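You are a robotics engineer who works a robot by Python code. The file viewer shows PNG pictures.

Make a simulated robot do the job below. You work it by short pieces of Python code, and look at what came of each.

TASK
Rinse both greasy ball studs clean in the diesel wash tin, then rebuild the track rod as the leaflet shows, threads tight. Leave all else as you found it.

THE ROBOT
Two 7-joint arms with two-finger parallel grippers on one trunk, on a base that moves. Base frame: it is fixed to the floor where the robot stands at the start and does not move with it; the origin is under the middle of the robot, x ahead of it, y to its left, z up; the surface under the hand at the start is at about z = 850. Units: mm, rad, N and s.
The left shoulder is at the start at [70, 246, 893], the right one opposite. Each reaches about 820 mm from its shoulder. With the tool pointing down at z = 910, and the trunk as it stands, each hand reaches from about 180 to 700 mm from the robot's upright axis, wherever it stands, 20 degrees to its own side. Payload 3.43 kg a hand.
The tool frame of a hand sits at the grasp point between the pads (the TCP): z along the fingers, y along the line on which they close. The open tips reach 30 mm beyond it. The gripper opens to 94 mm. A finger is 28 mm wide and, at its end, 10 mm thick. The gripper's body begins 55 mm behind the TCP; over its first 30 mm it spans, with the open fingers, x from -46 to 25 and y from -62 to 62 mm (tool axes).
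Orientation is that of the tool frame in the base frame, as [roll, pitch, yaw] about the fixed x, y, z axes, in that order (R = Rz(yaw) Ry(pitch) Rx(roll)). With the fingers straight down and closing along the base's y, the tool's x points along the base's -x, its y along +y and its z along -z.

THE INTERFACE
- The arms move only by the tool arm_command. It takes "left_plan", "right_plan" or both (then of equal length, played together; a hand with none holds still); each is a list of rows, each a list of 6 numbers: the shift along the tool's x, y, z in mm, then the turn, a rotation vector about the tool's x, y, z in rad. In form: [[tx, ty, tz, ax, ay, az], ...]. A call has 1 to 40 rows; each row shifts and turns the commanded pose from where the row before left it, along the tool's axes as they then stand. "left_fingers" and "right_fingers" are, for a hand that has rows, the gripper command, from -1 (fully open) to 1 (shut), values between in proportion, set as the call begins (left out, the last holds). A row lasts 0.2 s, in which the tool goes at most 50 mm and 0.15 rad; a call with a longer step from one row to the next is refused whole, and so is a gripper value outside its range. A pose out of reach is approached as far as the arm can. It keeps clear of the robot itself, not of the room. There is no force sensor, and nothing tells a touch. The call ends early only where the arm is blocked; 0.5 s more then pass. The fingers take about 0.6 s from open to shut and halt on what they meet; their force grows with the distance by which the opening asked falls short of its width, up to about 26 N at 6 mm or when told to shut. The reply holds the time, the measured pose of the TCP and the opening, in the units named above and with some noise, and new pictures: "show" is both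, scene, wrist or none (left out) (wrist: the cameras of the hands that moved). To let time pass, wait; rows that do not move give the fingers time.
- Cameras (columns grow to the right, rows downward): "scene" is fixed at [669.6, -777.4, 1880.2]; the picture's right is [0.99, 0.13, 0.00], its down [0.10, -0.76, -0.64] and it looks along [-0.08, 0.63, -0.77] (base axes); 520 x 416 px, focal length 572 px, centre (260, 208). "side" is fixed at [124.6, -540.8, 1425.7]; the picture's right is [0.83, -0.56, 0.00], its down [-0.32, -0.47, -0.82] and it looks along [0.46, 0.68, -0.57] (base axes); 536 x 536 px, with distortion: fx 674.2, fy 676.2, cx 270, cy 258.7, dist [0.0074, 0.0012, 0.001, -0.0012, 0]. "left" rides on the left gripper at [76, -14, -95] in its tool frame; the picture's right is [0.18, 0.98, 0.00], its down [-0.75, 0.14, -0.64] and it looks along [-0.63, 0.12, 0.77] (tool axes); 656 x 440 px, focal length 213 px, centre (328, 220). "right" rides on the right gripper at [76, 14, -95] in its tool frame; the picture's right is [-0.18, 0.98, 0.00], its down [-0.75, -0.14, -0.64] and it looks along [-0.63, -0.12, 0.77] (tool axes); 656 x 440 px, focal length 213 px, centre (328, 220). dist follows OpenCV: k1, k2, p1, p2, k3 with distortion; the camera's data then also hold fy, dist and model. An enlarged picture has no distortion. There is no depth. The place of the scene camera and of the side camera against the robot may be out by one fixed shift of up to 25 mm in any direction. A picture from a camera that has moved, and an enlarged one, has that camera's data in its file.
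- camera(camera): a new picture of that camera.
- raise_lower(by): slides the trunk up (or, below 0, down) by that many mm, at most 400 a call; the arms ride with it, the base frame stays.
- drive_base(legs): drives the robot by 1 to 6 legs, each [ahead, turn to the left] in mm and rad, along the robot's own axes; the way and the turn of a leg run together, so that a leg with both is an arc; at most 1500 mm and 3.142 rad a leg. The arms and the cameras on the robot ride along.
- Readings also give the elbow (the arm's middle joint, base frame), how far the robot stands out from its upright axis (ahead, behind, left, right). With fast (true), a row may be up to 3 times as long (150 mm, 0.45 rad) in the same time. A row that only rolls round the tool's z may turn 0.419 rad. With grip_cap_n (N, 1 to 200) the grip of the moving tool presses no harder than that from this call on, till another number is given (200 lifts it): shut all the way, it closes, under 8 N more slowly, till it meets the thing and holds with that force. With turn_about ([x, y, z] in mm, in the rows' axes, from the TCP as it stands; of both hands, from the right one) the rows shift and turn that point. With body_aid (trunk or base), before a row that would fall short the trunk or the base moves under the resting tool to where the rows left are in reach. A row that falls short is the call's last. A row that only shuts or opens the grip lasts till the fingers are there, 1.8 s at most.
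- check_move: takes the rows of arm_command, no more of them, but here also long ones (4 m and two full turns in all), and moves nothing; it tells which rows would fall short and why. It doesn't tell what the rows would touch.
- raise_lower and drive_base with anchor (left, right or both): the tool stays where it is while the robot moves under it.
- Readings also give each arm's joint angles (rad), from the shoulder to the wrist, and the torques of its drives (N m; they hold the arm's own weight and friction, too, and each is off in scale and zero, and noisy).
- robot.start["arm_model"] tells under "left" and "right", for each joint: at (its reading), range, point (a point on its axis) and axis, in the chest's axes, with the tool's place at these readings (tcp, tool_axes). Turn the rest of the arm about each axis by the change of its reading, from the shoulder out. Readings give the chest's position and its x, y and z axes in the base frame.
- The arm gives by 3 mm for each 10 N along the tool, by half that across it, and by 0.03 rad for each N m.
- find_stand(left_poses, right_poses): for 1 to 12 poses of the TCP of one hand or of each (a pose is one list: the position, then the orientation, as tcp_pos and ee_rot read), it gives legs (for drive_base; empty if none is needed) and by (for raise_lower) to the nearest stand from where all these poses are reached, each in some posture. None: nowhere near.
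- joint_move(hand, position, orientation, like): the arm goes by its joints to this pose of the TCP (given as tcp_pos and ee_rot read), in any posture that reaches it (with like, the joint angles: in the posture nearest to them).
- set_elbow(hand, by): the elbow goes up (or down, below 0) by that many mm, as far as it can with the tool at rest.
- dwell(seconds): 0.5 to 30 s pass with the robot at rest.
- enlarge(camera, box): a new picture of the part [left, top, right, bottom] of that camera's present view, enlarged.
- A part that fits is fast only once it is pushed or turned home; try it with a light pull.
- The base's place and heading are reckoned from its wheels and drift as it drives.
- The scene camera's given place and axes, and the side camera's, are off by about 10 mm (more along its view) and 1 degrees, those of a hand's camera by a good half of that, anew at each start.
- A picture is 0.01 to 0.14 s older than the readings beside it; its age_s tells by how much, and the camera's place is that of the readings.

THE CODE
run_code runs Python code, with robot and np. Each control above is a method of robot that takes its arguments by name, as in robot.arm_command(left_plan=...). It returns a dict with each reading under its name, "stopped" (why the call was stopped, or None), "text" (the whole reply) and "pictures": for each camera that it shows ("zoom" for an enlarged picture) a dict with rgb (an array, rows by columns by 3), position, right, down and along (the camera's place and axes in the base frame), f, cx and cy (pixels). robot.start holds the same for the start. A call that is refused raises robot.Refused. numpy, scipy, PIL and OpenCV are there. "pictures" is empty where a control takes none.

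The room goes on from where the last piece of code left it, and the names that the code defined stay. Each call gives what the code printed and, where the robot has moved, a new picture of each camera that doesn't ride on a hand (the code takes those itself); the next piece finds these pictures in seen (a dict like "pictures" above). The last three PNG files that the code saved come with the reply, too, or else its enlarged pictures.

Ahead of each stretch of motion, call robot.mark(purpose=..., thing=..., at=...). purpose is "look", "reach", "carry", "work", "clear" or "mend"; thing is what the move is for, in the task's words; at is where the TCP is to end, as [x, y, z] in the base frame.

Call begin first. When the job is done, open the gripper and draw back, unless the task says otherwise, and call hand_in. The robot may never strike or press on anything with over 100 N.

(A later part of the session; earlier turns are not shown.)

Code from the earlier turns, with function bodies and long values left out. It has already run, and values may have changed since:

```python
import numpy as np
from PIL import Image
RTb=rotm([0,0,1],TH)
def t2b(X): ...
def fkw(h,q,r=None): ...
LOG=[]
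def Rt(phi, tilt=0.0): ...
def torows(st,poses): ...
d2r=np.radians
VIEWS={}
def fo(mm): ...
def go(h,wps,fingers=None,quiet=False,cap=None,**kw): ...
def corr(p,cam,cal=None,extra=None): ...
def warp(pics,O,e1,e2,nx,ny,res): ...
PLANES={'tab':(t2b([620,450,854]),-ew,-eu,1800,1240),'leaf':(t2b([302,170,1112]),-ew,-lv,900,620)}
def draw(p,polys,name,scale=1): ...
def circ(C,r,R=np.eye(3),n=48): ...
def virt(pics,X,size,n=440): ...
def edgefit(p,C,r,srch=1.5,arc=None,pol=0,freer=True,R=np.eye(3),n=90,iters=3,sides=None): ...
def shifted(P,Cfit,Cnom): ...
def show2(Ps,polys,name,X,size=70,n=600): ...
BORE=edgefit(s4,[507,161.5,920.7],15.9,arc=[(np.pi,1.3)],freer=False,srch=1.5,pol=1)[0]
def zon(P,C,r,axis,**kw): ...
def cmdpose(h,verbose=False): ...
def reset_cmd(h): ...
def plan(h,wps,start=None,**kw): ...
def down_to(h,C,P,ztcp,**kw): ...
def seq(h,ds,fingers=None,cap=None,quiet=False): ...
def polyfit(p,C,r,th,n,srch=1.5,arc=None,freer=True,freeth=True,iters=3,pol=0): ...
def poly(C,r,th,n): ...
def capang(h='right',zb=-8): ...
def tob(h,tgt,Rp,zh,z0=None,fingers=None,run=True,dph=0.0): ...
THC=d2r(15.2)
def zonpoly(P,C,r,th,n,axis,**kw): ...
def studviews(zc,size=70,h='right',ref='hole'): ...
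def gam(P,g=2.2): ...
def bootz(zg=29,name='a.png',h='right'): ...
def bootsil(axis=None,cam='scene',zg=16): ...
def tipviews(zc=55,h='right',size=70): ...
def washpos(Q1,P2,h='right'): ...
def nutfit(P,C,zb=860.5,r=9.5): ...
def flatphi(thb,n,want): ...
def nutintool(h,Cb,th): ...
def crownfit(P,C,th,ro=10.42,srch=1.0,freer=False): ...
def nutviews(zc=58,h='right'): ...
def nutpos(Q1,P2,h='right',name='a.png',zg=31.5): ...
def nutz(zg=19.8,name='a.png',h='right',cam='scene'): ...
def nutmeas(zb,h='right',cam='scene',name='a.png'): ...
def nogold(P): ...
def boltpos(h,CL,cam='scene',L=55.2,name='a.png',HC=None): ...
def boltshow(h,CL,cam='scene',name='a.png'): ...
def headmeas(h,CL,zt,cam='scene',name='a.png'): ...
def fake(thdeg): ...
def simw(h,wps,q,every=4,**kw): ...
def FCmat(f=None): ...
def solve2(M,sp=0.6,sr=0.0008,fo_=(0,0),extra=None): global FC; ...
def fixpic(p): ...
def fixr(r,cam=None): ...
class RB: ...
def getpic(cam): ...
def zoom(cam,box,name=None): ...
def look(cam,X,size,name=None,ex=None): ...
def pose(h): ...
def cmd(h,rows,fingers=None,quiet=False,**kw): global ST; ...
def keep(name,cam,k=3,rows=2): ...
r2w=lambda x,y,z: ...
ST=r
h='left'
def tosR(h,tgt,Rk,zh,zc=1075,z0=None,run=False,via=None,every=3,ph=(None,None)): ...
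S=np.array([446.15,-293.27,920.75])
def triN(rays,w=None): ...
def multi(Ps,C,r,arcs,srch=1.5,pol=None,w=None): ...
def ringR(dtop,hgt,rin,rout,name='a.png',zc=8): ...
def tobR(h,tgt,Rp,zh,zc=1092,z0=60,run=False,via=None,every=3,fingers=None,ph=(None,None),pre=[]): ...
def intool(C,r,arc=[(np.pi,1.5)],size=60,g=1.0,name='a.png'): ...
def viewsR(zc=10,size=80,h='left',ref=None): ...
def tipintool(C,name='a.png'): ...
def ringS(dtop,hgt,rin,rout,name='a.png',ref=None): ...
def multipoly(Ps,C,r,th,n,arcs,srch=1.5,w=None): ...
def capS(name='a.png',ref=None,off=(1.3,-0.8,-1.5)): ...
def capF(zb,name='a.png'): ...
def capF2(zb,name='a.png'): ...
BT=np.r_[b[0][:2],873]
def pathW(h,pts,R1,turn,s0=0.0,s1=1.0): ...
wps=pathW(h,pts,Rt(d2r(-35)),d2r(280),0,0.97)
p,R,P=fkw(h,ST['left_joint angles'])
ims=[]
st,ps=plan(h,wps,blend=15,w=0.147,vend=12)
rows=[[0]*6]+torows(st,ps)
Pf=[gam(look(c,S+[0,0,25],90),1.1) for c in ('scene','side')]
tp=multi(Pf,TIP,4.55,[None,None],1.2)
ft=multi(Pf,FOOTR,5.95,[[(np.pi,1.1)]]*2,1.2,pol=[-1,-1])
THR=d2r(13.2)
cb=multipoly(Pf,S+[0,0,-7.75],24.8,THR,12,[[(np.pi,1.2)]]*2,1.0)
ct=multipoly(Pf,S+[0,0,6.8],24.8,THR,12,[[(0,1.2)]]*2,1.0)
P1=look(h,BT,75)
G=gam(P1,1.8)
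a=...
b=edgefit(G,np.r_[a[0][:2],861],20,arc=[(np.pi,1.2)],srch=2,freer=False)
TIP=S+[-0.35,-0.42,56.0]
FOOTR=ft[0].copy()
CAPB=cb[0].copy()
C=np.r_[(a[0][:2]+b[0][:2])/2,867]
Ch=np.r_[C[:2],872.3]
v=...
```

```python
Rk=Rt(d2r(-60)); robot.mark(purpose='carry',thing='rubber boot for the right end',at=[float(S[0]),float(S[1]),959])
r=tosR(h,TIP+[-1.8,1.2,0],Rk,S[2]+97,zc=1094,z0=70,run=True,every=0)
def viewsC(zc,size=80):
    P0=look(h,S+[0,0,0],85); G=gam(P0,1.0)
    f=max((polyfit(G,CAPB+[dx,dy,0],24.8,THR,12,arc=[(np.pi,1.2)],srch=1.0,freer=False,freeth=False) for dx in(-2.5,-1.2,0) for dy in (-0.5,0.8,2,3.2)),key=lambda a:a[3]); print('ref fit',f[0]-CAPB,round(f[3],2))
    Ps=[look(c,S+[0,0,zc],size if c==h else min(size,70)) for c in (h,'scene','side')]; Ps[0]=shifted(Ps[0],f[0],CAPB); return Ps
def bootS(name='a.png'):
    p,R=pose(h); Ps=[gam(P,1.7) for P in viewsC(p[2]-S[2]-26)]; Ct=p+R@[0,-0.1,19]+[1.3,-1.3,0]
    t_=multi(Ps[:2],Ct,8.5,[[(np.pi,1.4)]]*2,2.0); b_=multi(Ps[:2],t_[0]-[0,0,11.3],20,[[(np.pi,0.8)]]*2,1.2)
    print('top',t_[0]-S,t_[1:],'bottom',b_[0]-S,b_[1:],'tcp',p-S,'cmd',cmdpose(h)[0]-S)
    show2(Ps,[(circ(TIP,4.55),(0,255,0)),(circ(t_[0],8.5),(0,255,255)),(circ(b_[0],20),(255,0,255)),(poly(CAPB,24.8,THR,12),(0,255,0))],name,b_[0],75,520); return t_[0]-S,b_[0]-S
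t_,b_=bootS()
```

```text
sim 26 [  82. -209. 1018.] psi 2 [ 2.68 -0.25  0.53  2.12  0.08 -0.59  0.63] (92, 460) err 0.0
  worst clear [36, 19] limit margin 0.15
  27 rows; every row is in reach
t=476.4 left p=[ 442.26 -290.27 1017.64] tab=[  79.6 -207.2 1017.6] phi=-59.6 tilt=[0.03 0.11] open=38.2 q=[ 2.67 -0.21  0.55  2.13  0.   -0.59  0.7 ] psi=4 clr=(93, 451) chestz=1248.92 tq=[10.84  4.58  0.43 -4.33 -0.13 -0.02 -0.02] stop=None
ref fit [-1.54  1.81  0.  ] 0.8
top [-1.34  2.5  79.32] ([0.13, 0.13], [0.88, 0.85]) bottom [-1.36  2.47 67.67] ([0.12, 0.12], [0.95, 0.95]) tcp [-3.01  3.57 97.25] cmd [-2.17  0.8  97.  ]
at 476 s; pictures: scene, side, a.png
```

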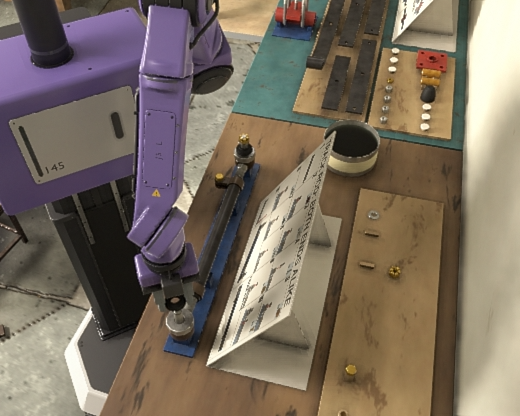

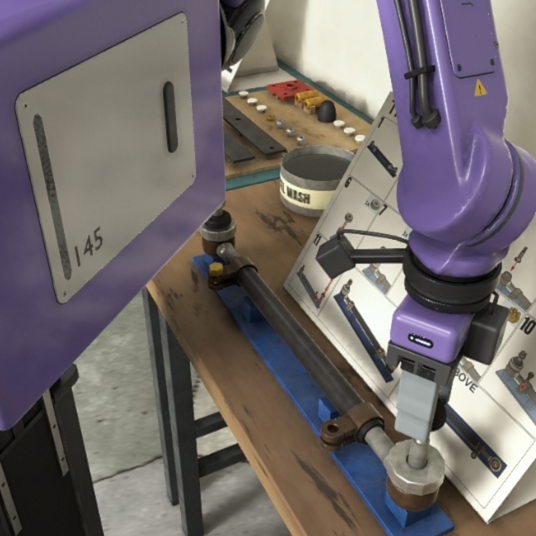

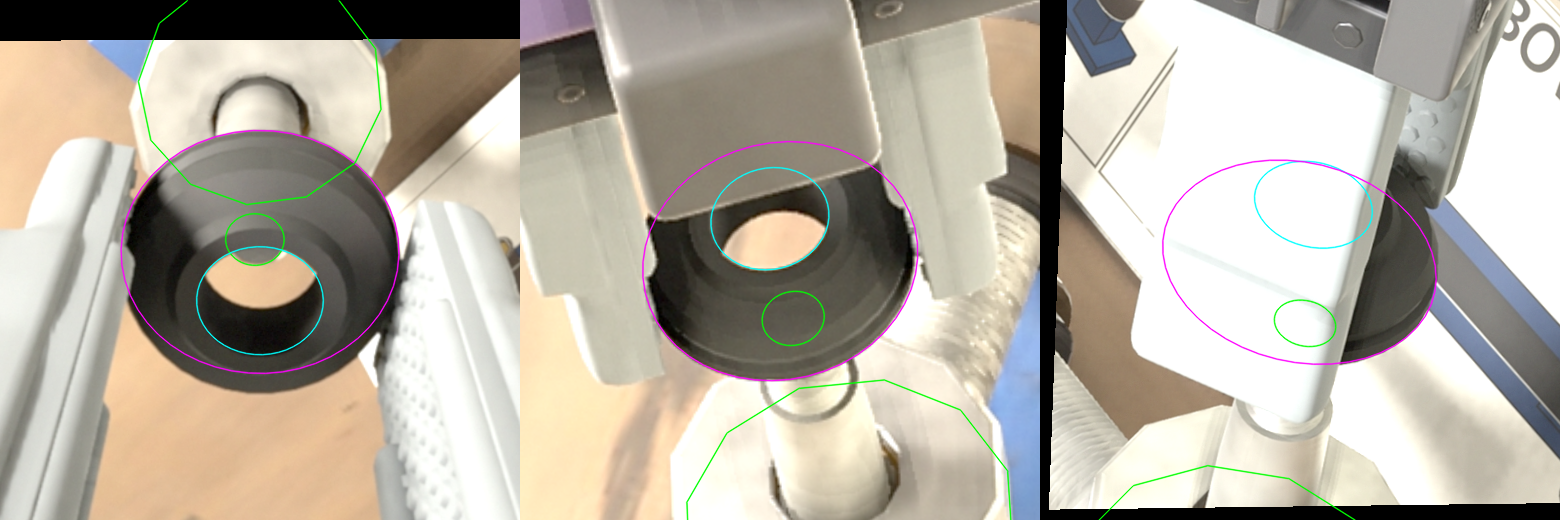

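```python
p,R=cmdpose(h); r=go(h,[(p+[1.0,-2.8,-6],R),(p+[1.0,-2.8,-27],R)],v=11,acc=5,blend=2); t_,b_=bootS()
reset_cmd(h)
```

```text
t=477.9 left p=[ 443.94 -294.02  990.45] tab=[  81.7 -210.8  990.4] phi=-59.6 tilt=[0.15 0.11] open=38.2 q=[ 2.59 -0.27  0.52  2.1  -0.02 -0.52  0.68] psi=4 clr=(78, 450) chestz=1248.92 tq=[10.98  5.4   0.85 -4.2  -0.02 -0.21  0.05] stop=None
ref fit [-1.25  1.38  0.  ] 0.93
top [-0.1  -2.49 52.63] ([0.37, 0.37], [0.47, 0.85]) bottom [-0.18 -2.42 40.46] ([0.53, 0.53], [0.36, 0.86]) tcp [-1.7  -0.34 69.65] cmd [-1.19 -1.99 69.98]
at 478 s; pictures: scene, side, a.png
```

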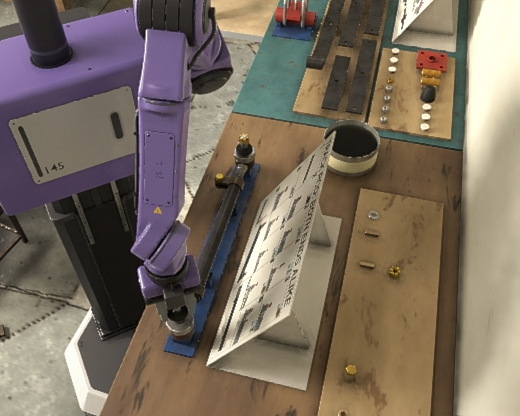

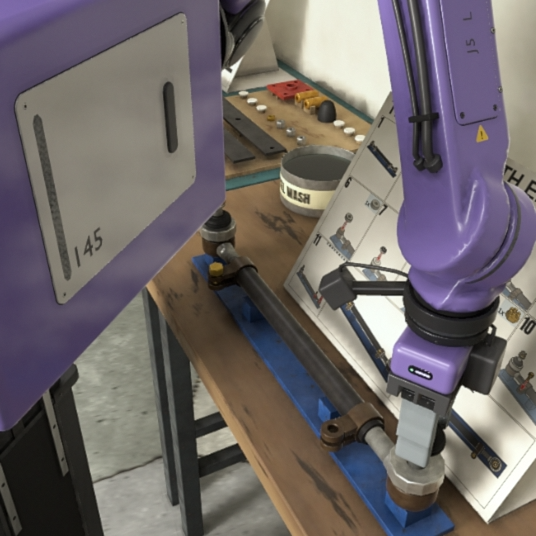

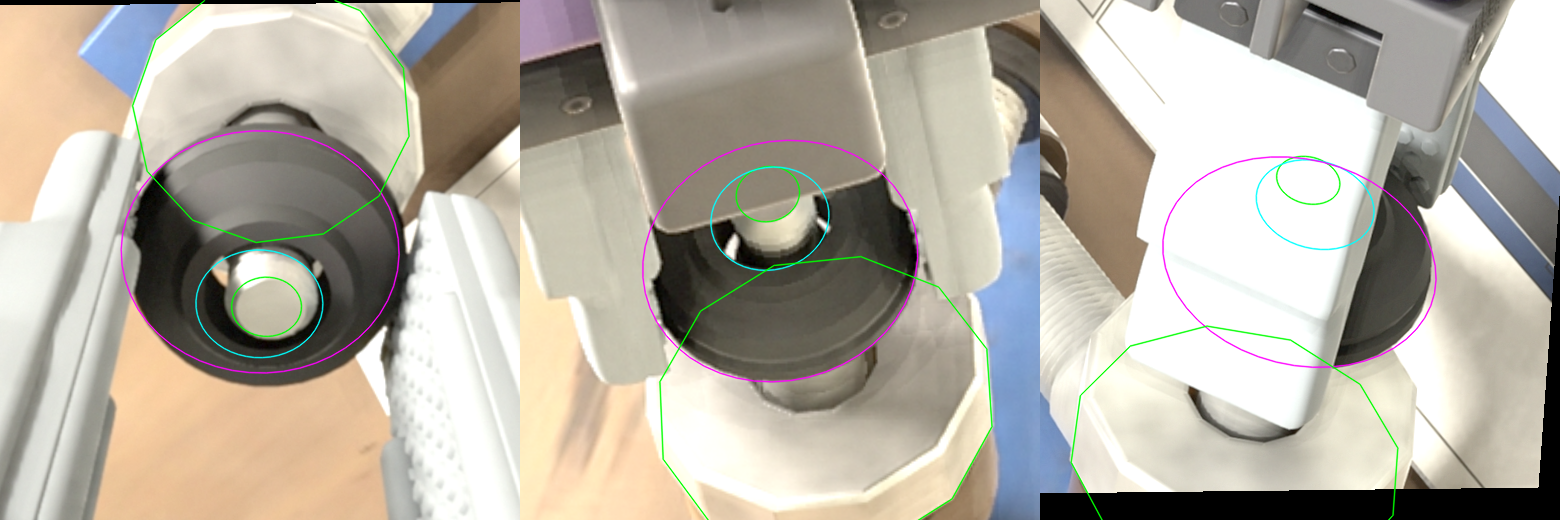

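```python
def bestmulti(Ps,C,r,arcs,srch=1.0,d=1.3,dz=(0,),pol=None):
    return max((multi(Ps,np.array(C)+[dx,dy,z],r,arcs,srch,pol) for dx in (-d,0,d) for dy in (-d,0,d) for z in dz),key=lambda a:sum(a[2])-sum(a[1]))
def bootS(name='a.png'):
    p,R=pose(h); Ps=[gam(P,1.7) for P in viewsC(p[2]-S[2]-26)]; Cb=p+R@[0,-0.1,29.6]+[1.4,-1.1,0]
    b_=bestmulti(Ps[:2],Cb,20,[[(np.pi,0.8)]]*2); t_=multi(Ps[:2],b_[0]+[0,0,11.6],8.5,[[(np.pi,1.4)]]*2,0.8)
    print('top',t_[0]-S,t_[1:],'bottom',b_[0]-S,b_[1:],'tcp',p-S,'cmd',cmdpose(h)[0]-S)
    show2(Ps,[(circ(TIP,4.55),(0,255,0)),(circ(t_[0],8.5),(0,255,255)),(circ(b_[0],20),(255,0,255)),(poly(CAPB,24.8,THR,12),(0,255,0))],name,b_[0],75,520); return t_[0]-S,b_[0]-S
t_,b_=bootS()
```

```text
ref fit [-1.25  1.38  0.  ] 0.93
top [ 0.15 -1.48 51.33] ([0.26, 0.26], [0.93, 0.82]) bottom [ 0.15 -1.41 39.18] ([0.16, 0.16], [0.82, 0.91]) tcp [-1.7  -0.34 69.65] cmd [-1.7  -0.34 69.65]
at 478 s; pictures: a.png
```

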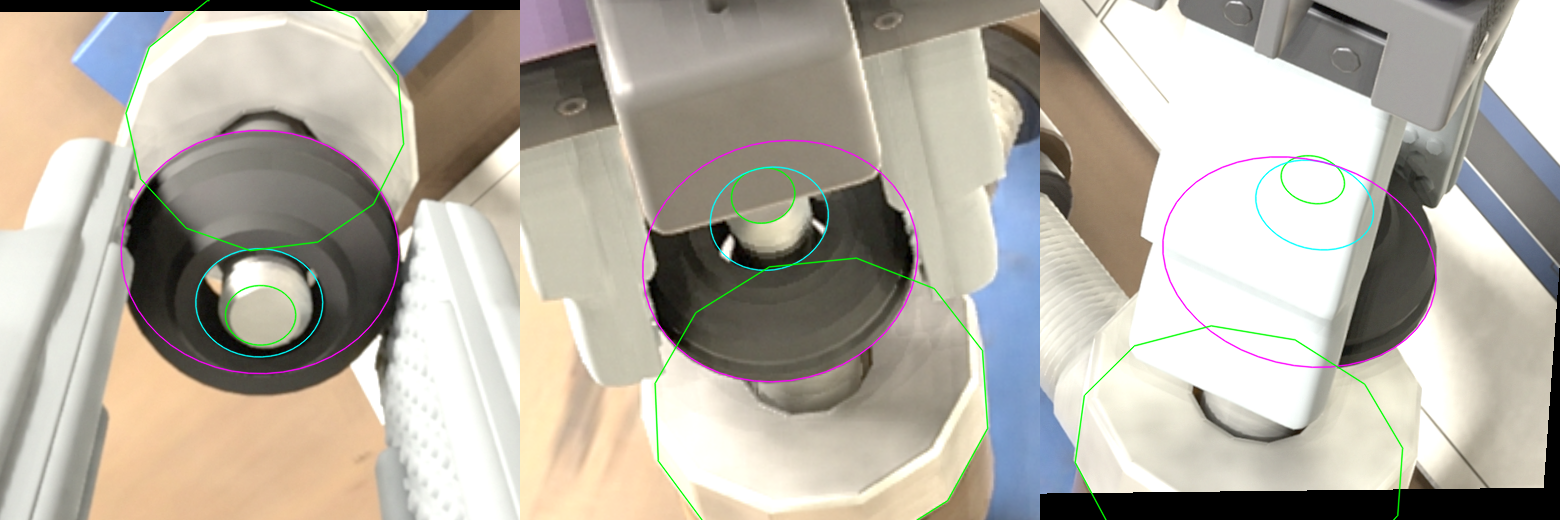

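```python
for i in range(70,80): print(i,np.round(np.sum(np.array(LOG[i][1]),0)[:3],1),LOG[i][3]['right_tcp_pos'][2],LOG[i][3]['right_joint torques'][:4])
r=seq(h,[[-0.45,1.05,-1.5],[0,0,-6],[0,0,-9],[0,0,-7],[0,0,-4],[0,0,-2.5]]); cmdpose(h,True); t_,b_=bootS()
```

```text
70 [ 1.4  0.1 20. ] 993.3 [12.64, 5.03, 2.61, -3.78]
71 [-0.8  0.9 35. ] 958.6 [11.01, 4.09, 3.09, -1.96]
72 [ 0.1 -0.5  4.5] 958.4 [7.12, 0.96, 2.1, 0.09]
73 [-0.   0.  -6.5] 958.4 [12.59, 5.71, 2.75, -2.14]
74 [0 0 0] 960.8 [13.31, 4.36, 2.3, -3.61]
75 [-0.9  0.5 -3. ] 962.2 [13.17, 5.3, 2.56, -3.22]
76 [-0. -0.  7.] 962.3 [5.95, 0.73, 2.08, -0.06]
77 [-0.  -0.   4.5] 961.5 [4.14, 1.11, 1.15, -0.83]
78 [ 0.  0. -9.] 961.4 [11.66, 4.76, 3.23, -2.58]
79 [0 0 0] 960.1 [11.94, 5.33, 2.36, -3.18]
t=479.9 left p=[ 444.64 -293.95  961.75] tab=[  82.4 -210.6  961.8] phi=-59.7 tilt=[0.26 0.05] open=38.2 q=[ 2.38 -0.11  0.57  2.07 -0.61 -0.55  1.17] psi=18 clr=(63, 386) chestz=1249.52 tq=[10.72  2.85  2.9  -3.26 -0.09  0.36  0.  ] stop=None
actual-cmd [ 0.15  0.6  -0.16] [ 0.44 -0.98  1.07]
ref fit [-1.5   0.97  0.  ] 0.83
top [-0.28 -0.76 23.61] ([0.14, 0.14], [0.47, 0.68]) bottom [-0.15 -0.47 10.67] ([0.28, 0.28], [0.91, 0.64]) tcp [-1.36 -0.08 40.84] cmd [-1.51 -0.68 41.  ]
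at 480 s; pictures: scene, side, a.png
```

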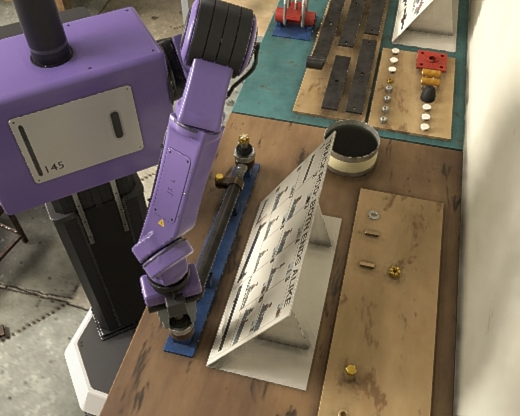

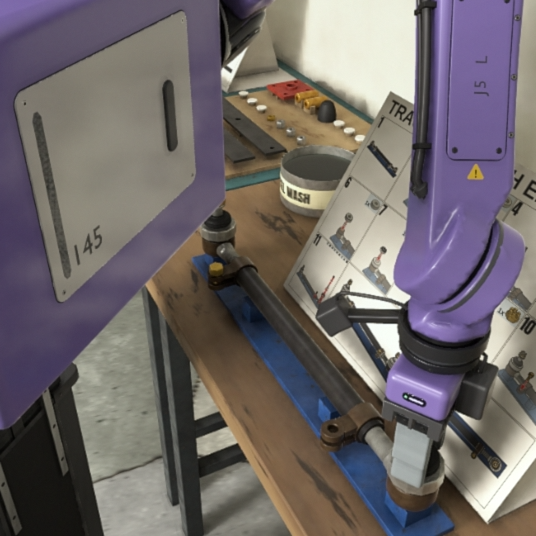

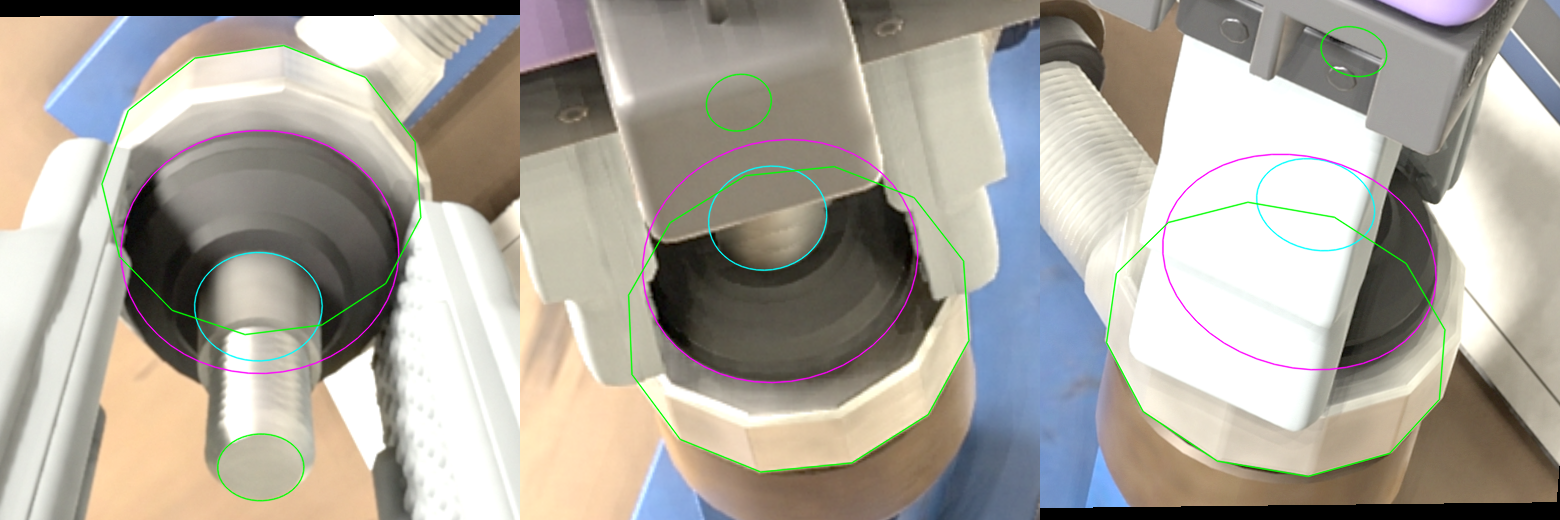

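```python
robot.mark(purpose='work',thing='rubber boot for the right end',at=[float(S[0]),float(S[1]),959])
r=seq(h,[[0,0,-2.5],[0,0,-2.5],[0,0,-2]]); cmdpose(h,True); t_,b_=bootS()
```

```text
t=480.7 left p=[ 445.08 -292.76  960.75] tab=[  82.7 -209.4  960.8] phi=-59.5 tilt=[ 0.2  -0.18] open=38.3 q=[ 2.38 -0.11  0.57  2.07 -0.61 -0.55  1.16] psi=18 clr=(64, 388) chestz=1250.12 tq=[ 5.35 -0.03  1.53 -2.38 -0.16  0.81  0.  ] stop=None
actual-cmd [0.01 0.91 3.39] [-0.94  0.3   1.62]
ref fit [-1.19  1.6   0.  ] 0.72
top [-0.   -0.7  23.57] ([0.33, 0.33], [0.6, 0.85]) bottom [ 0.12 -0.2  10.66] ([0.06, 0.06], [0.91, 0.68]) tcp [-1.28  0.82 40.39] cmd [-1.29 -0.09 37.  ]
at 481 s; pictures: scene, side, a.png
```

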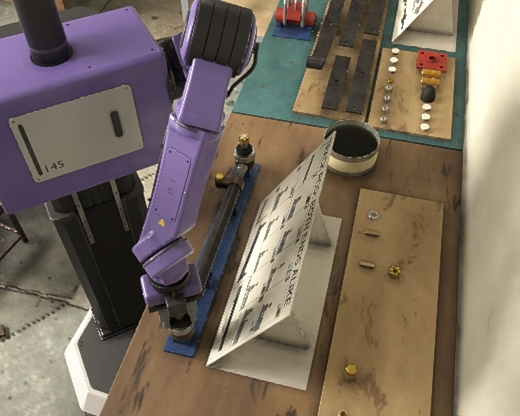

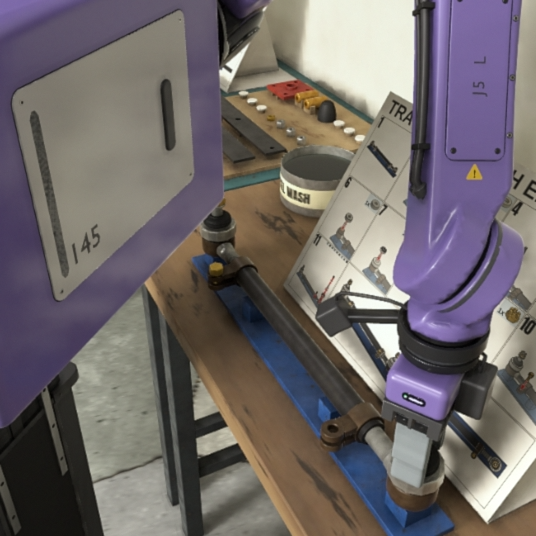

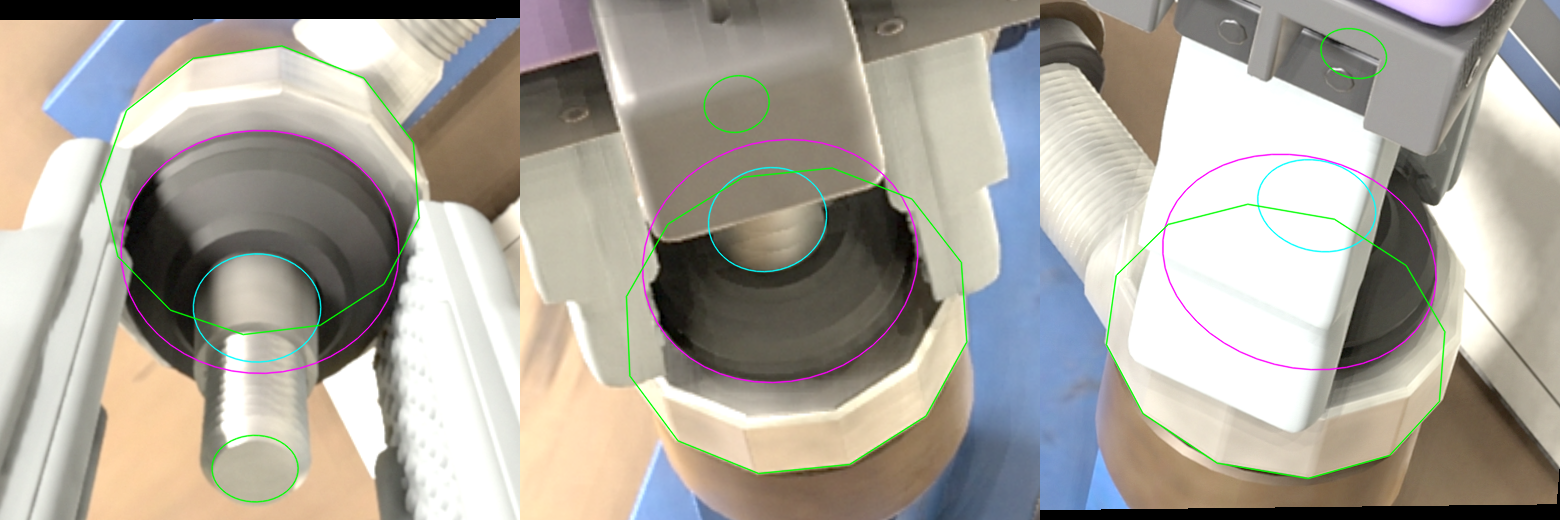

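```python
ims=[]
for nm,A,th in (('left',BORE,THC),('right',S,THR)):
    for c in ('scene','side'):
        P=look(c,A+[0,0,12],65); G=gam(P,1.6)
        b=max((zon(G,A+[0,0,z],20,A+[-0.3,-0.2,0],arc=[(np.pi,0.8)],srch=1.0) for z in (8.5,9.5,10.5,11.5)),key=lambda a:a[2])
        cb=zonpoly(P,A+[0,0,-7.9],24.8,th,12,A,arc=[(np.pi,1.0)],srch=1.2)
        print(nm,c,'boot lower edge',round(b[0]-A[2],2),b[1:],'cap lower edge',np.round(cb[0]-A,2),cb[1])
        ims.append(draw(virt([G],A+[0,0,10],65,450),[(circ(np.r_[A[:2]+[-0.3,-0.2],b[0]],20),(255,0,255))],'tmp.jpg'))
Image.fromarray(np.hstack(ims)).save('a.png'); print(bootsil(BORE),bootsil(S,'side'))
```

```text
left scene boot lower edge 10.7 (array([0.32, 0.05]), 0.64) cap lower edge [ 0.07  0.01 -7.8 ] 0.87
left side boot lower edge 11.79 (array([ 0.48, -0.27]), 0.77) cap lower edge [ 0.3  -0.17 -7.17] 0.9
right scene boot lower edge 10.24 (array([0.54, 0.23]), 0.68) cap lower edge [ 0.11  0.05 -7.98] 1.0
right side boot lower edge 3.6 (array([-1.83,  2.43]), 0.36) cap lower edge [-0.07  0.1  -7.56] 0.95
(939.56, array([-0.21, -0.03]), 0.75) (937.87, array([ 0.83, -1.13]), 0.5)
at 481 s; pictures: a.png
```

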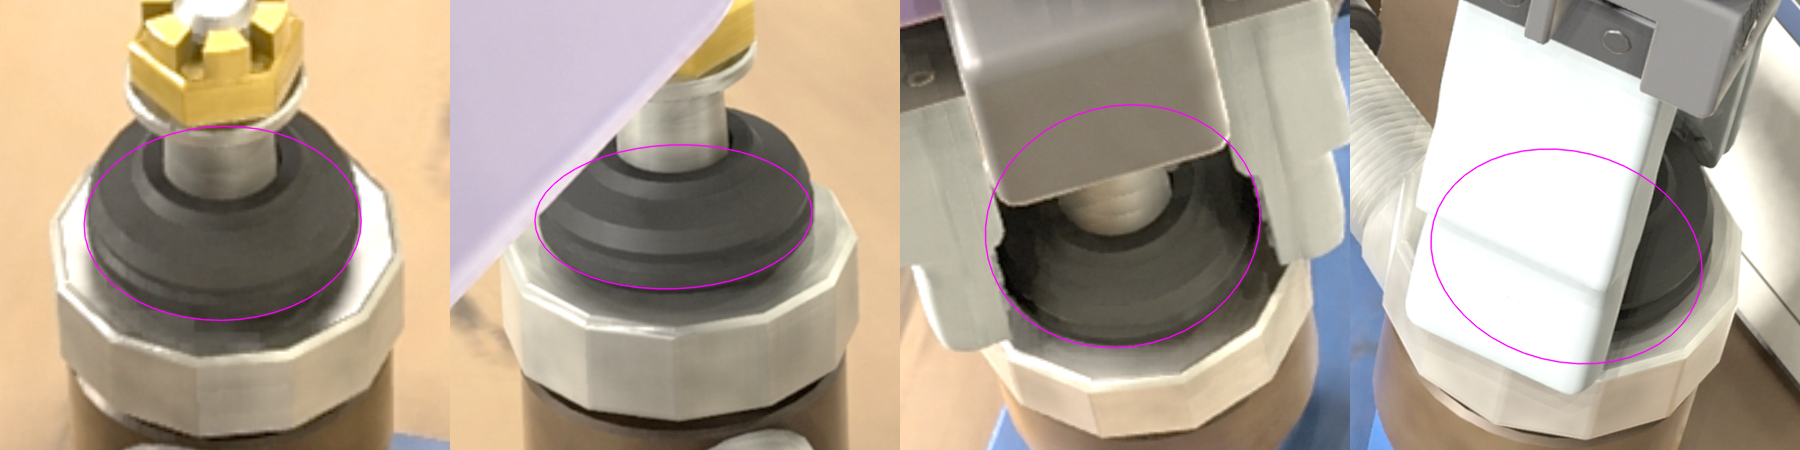

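```python
r=seq(h,[[0,0,4],[0,0,3.5]]); cmdpose(h,True); t_,b_=bootS()
```

```text
t=481.3 left p=[ 445.18 -292.86  960.65] tab=[  82.8 -209.5  960.6] phi=-59.6 tilt=[0.2  0.05] open=38.3 q=[ 2.38 -0.11  0.57  2.07 -0.6  -0.55  1.16] psi=18 clr=(64, 387) chestz=1248.32 tq=[11.7   3.35  2.65 -4.1  -0.11  0.2  -0.06] stop=None
actual-cmd [-0.18  0.59 -2.9 ] [1.17 1.81 0.51]
ref fit [-0.91  0.97  0.  ] 0.8
top [ 0.15 -0.49 23.4 ] ([0.13, 0.13], [0.62, 0.82]) bottom [ 0.33  0.06 10.29] ([0.05, 0.05], [0.91, 0.68]) tcp [-1.36  0.66 40.06] cmd [-1.18  0.07 42.97]
at 481 s; pictures: scene, side, a.png
```

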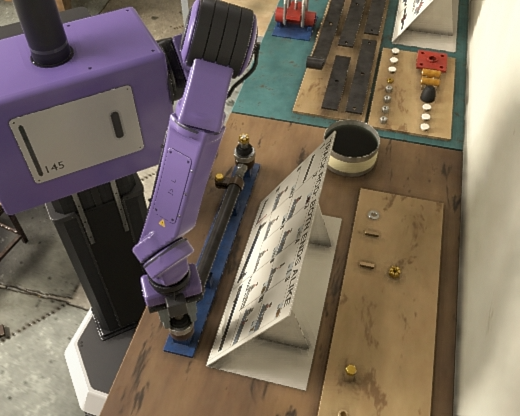

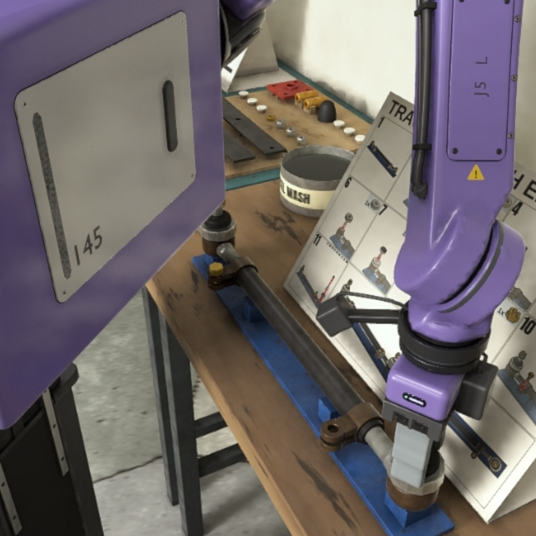

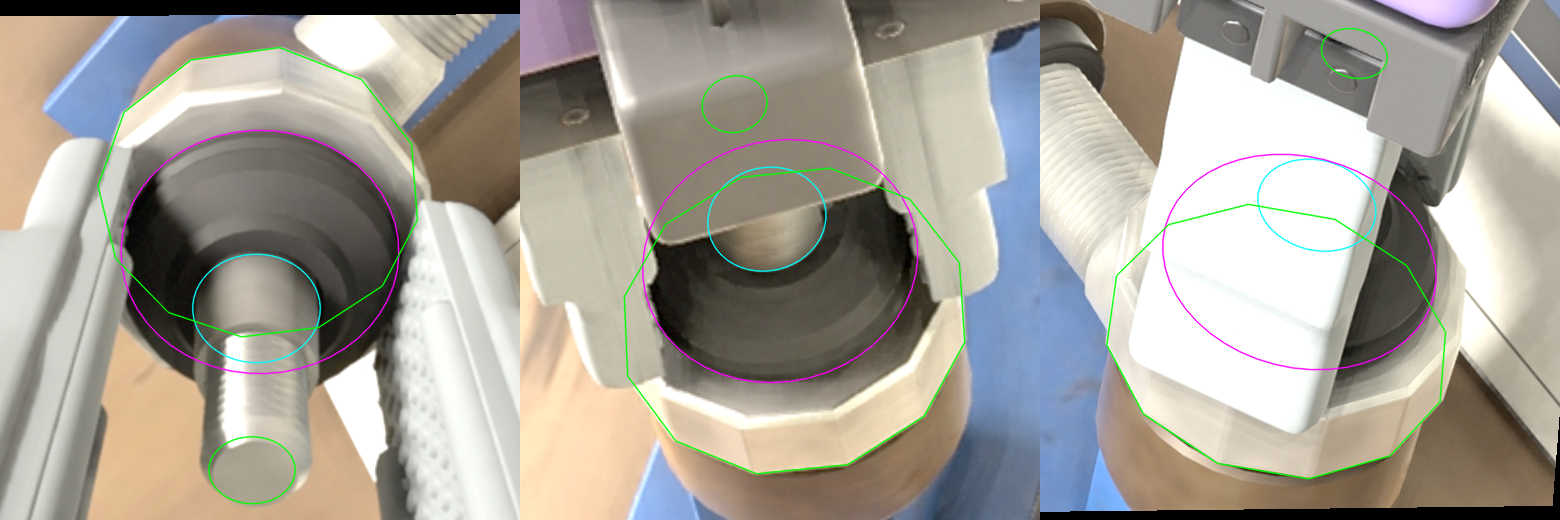

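```python
r=seq(h,[[0,0,2],[0,0,1.5]]); t_,b_=bootS()
```

```text
t=482.2 left p=[ 443.97 -293.13  963.45] tab=[  81.7 -209.9  963.4] phi=-59.6 tilt=[-0.03  0.11] open=38.3 q=[ 2.39 -0.1   0.57  2.08 -0.6  -0.55  1.16] psi=19 clr=(65, 386) chestz=1248.72 tq=[12.97  3.64  2.3  -4.06 -0.32 -0.07  0.09] stop=None
ref fit [-1.69  0.86  0.  ] 0.74
top [ 0.45 -0.58 25.83] ([0.11, 0.11], [0.72, 0.68]) bottom [ 0.56 -0.59 13.53] ([0.04, 0.04], [0.86, 0.82]) tcp [-1.73  0.18 42.98] cmd [-1.43  0.09 45.52]
at 482 s; pictures: scene, side, a.png
```

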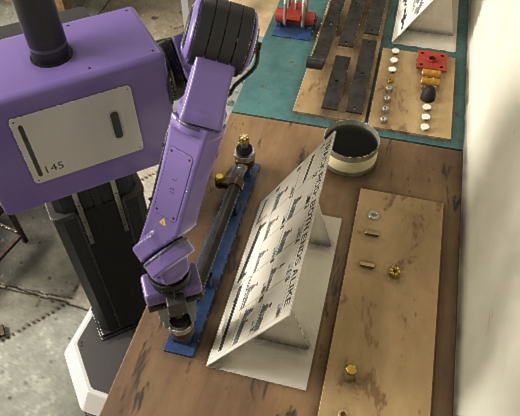

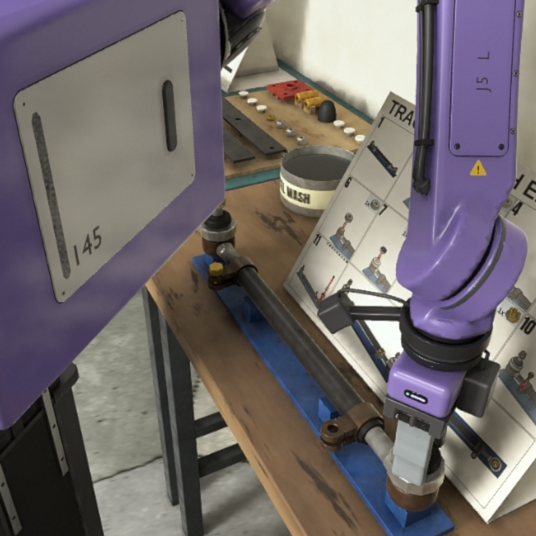

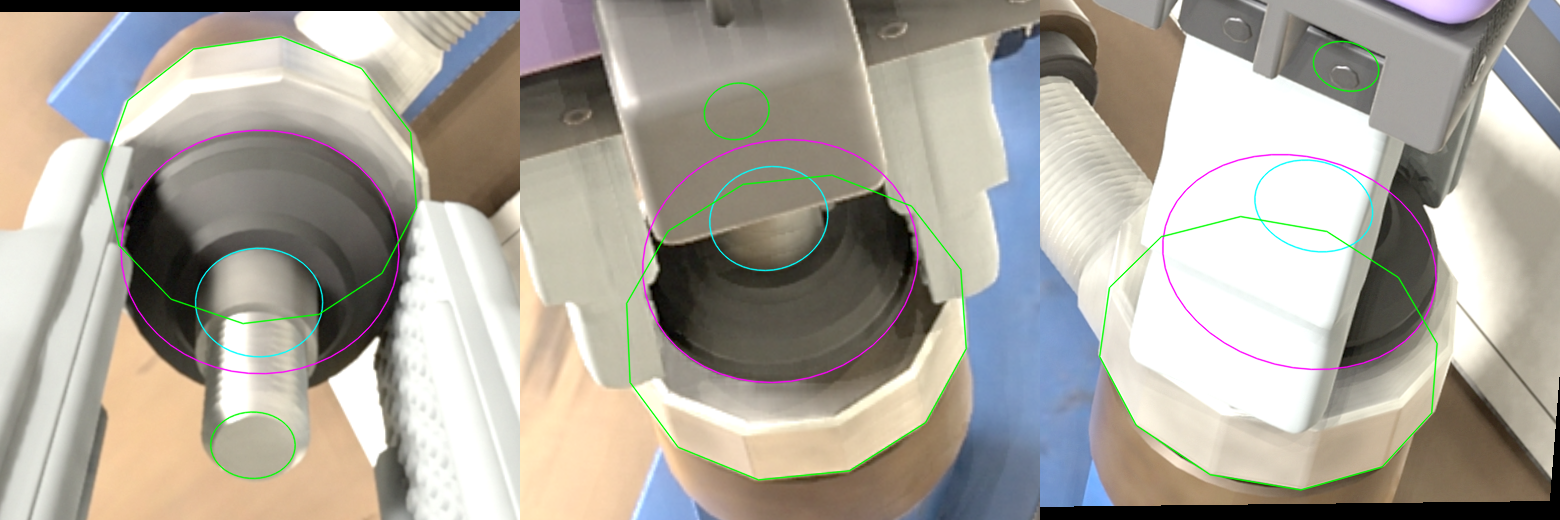

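```python
A0=np.r_[(a[0][:2]) if False else BT[:2]+[0.05,-0.16],860.1]
Vh=virt([gam(P1,2.0)],A0+[0,0,7],50,700); Vs=virt([gam(corr(t,'scene'),2.0) for t in VIEWS['s2']['tiles']],np.r_[BT[:2],867],50,700)
PL=look('scene',BORE+[0,0,14],50); Vl=virt([gam(PL,2.0)],BORE+[0,0,14],50,700)
Image.fromarray(np.hstack([Vh['rgb'],Vs['rgb'],Vl['rgb']])).save('a.png')
PLs=look('side',BORE+[0,0,14],50); Pr=look(h,S+[0,0,18],55); Prs=look('side',S+[0,0,14],55)
Image.fromarray(np.hstack([virt([gam(PLs,1.8)],BORE+[0,0,12],55,700)['rgb'],virt([gam(Pr,1.8)],S+[0,0,16],55,700)['rgb'],virt([gam(Prs,1.5)],S+[0,0,12],55,700)['rgb']])).save('b.png')
```

```text
at 482 s; pictures: none, as the robot has not moved
```

```python
for n in ('a.png','b.png'):
    im=Image.open(n); print(im.size); im.resize((1950,650),Image.LANCZOS).save(n)
```

```text
(2100, 700)
(2100, 700)
at 482 s; pictures: a.png, b.png
```

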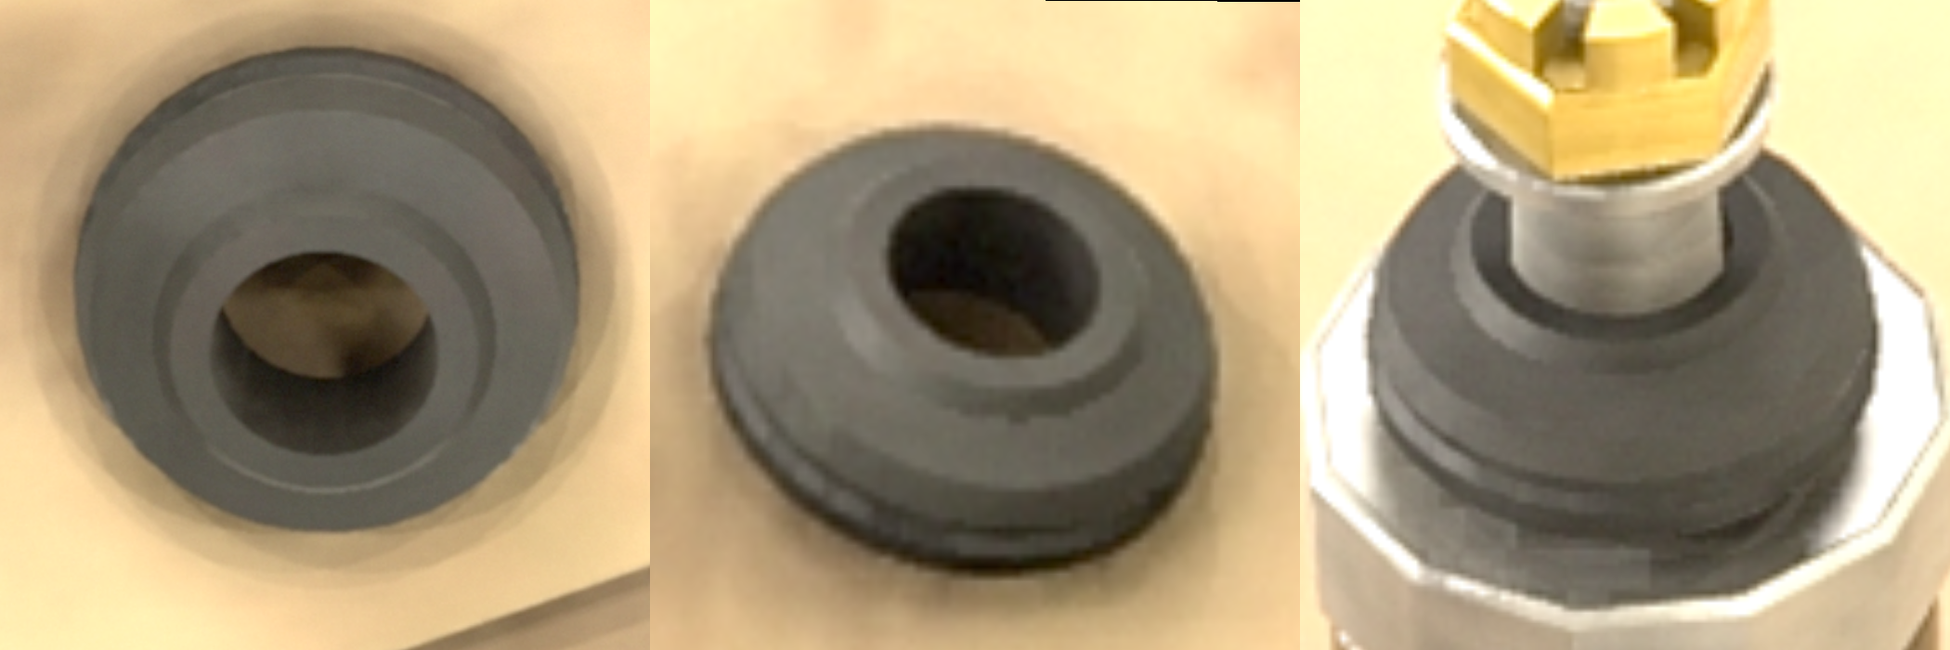

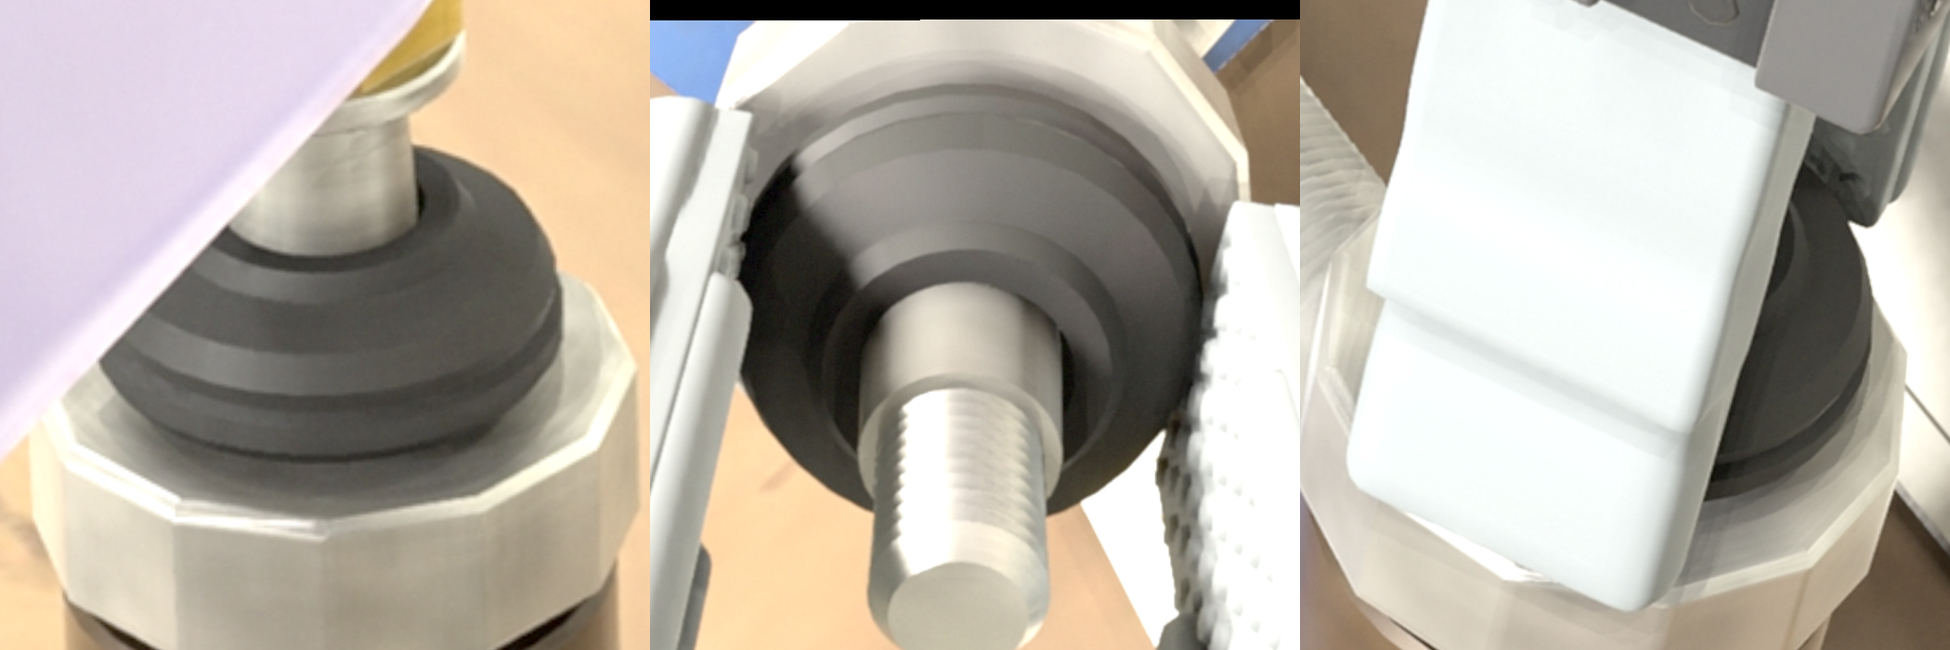

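```python
Gs=virt([gam(corr(t,'scene'),2.0) for t in VIEWS['s2']['tiles']],np.r_[BT[:2],867],60,700); Gh=gam(P1,2.0)
hl=multi([Gh,Gs],np.r_[BT[:2],872.3],8.5,[[(np.pi,1.4)]]*2,1.5); lo=multi([Gh,Gs],np.r_[BT[:2],861],20,[[(np.pi,1.1)]]*2,1.5); print('board: hole',hl,'lower',lo)
print('hand only: hole',edgefit(Gh,hl[0],8.5,srch=0.8),'lower',edgefit(Gh,lo[0],20,arc=[(np.pi,1.5)],srch=0.8))
PLs=[gam(look(c,BORE+[0,0,14],50),1.3) for c in ('scene','side')]; AX=BORE+[-0.4,0,0]
for P,nm in zip(PLs,('scene','side')):
    print('left',nm,'hole',[zon(P,AX+[0,0,z],8.5,AX,arc=[(np.pi,0.7)],srch=1.2,pol=-1) for z in (20.5,22)],'cap top edge',zonpoly(P,BORE+[0,0,7.2],24.8,THC,12,BORE,arc=[(np.pi/2,0.5)] if nm=='side' else [(np.pi/2,0.5),(-np.pi/2,0.5)],srch=1.0)[0]-BORE,'cap low',zonpoly(P,BORE+[0,0,-7.9],24.8,THC,12,BORE,arc=[(np.pi,1.0)],srch=1.0)[0]-BORE)
Ps=viewsC(20); Ps=[gam(P,1.3) for P in Ps]; AX=S+[-0.25,-0.35,0]
print('right now: hole hand',zon(Ps[0],AX+[0,0,25],8.5,AX,arc=[(np.pi,0.7)],srch=1.2,pol=-1),'scene',zon(Ps[1],AX+[0,0,25],8.5,AX,arc=[(np.pi,0.7)],srch=1.2,pol=-1),multi(Ps[:2],AX+[0,0,25],8.5,[[(np.pi,0.8)]]*2,1.2,pol=[-1,-1])[0]-S)
```

```text
board: hole (array([937.78,  53.6 , 873.33]), [0.26, 0.26], [1.0, 0.9]) lower (array([937.76,  53.57, 861.05]), [0.17, 0.17], [1.0, 0.65])
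hand only: hole (array([937.44,  53.62, 873.33]), np.float64(8.457051769129468), 1.0) lower (array([937.43,  53.66, 861.05]), np.float64(19.8504522532717), 0.9761904761904762)
left scene hole [(943.91, array([0.16, 0.03]), 0.8), (943.91, array([0.16, 0.03]), 0.8)] cap top edge [-0.13 -0.02  5.28] cap low [ 0.1   0.02 -7.86]
left side hole [(940.21, array([-0.65,  0.37]), 0.6), (942.05, array([ 0.51, -0.29]), 0.55)] cap top edge [ 0.47 -0.27  5.7 ] cap low [ 0.27 -0.15 -7.22]
ref fit [-1.71  0.83  0.  ] 0.71
right now: hole hand (947.69, array([0.43, 0.3 ]), 0.65) scene (945.77, array([0.44, 0.18]), 1.0) [ 0.43 -0.6  25.86]
at 482 s; pictures: 1827_zoom.png, 1829_zoom.png, 1831_zoom.png
```

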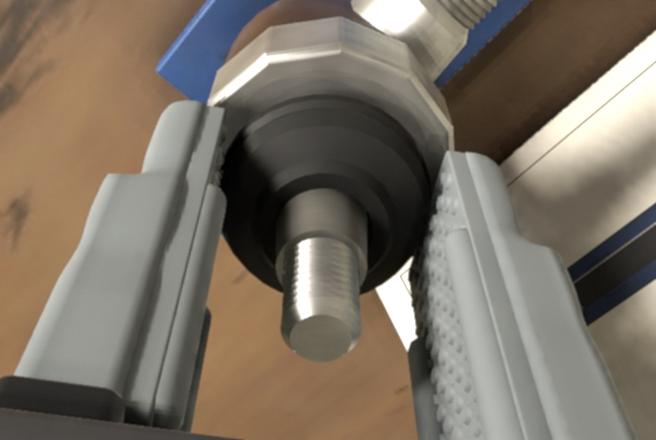

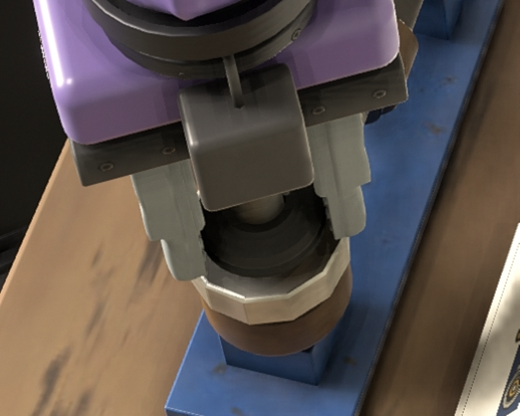

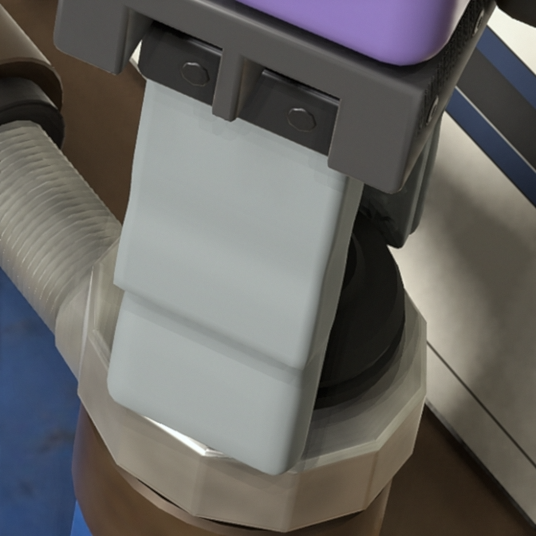

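```python
O,e1,e2,nx,ny=PLANES['leaf']; print(O,e1,e2)
nl=np.array([np.cos(-16.4e-3)*0.866,np.sin(-16.4e-3),-0.5+0.64e-3]); nl/=np.linalg.norm(nl); nlw=RTb@nl; P0w=t2b([226,-50,981])-5.07*nlw
E1=e1-nlw*(e1@nlw); E1/=np.linalg.norm(E1); E2=np.cross(nlw,E1); E2*=np.sign(E2@e2); OL=O-nlw*((O-P0w)@nlw)
def leafimg(pics,x0,y0,w,hh,res): return warp(pics,OL+E1*x0+E2*y0,E1,E2,int(w/res),int(hh/res),res)[0]
def r10pics():
    out=[]
    for t in VIEWS['r10']['tiles']: out.append(corr(fixpic(t),'right'))
    return out
im=leafimg([corr(t,'side') for t in VIEWS['d2']['tiles']],0,0,450,310,0.3); Image.fromarray(im).save('a.png')
im=leafimg(r10pics(),0,0,450,310,0.3); Image.fromarray(im).save('b.png')
```

```text
[ 706.5   58.9 1112. ] [-0.11 -0.99 -0.  ] [-0.5   0.06 -0.87]
at 482 s; pictures: a.png, b.png
```

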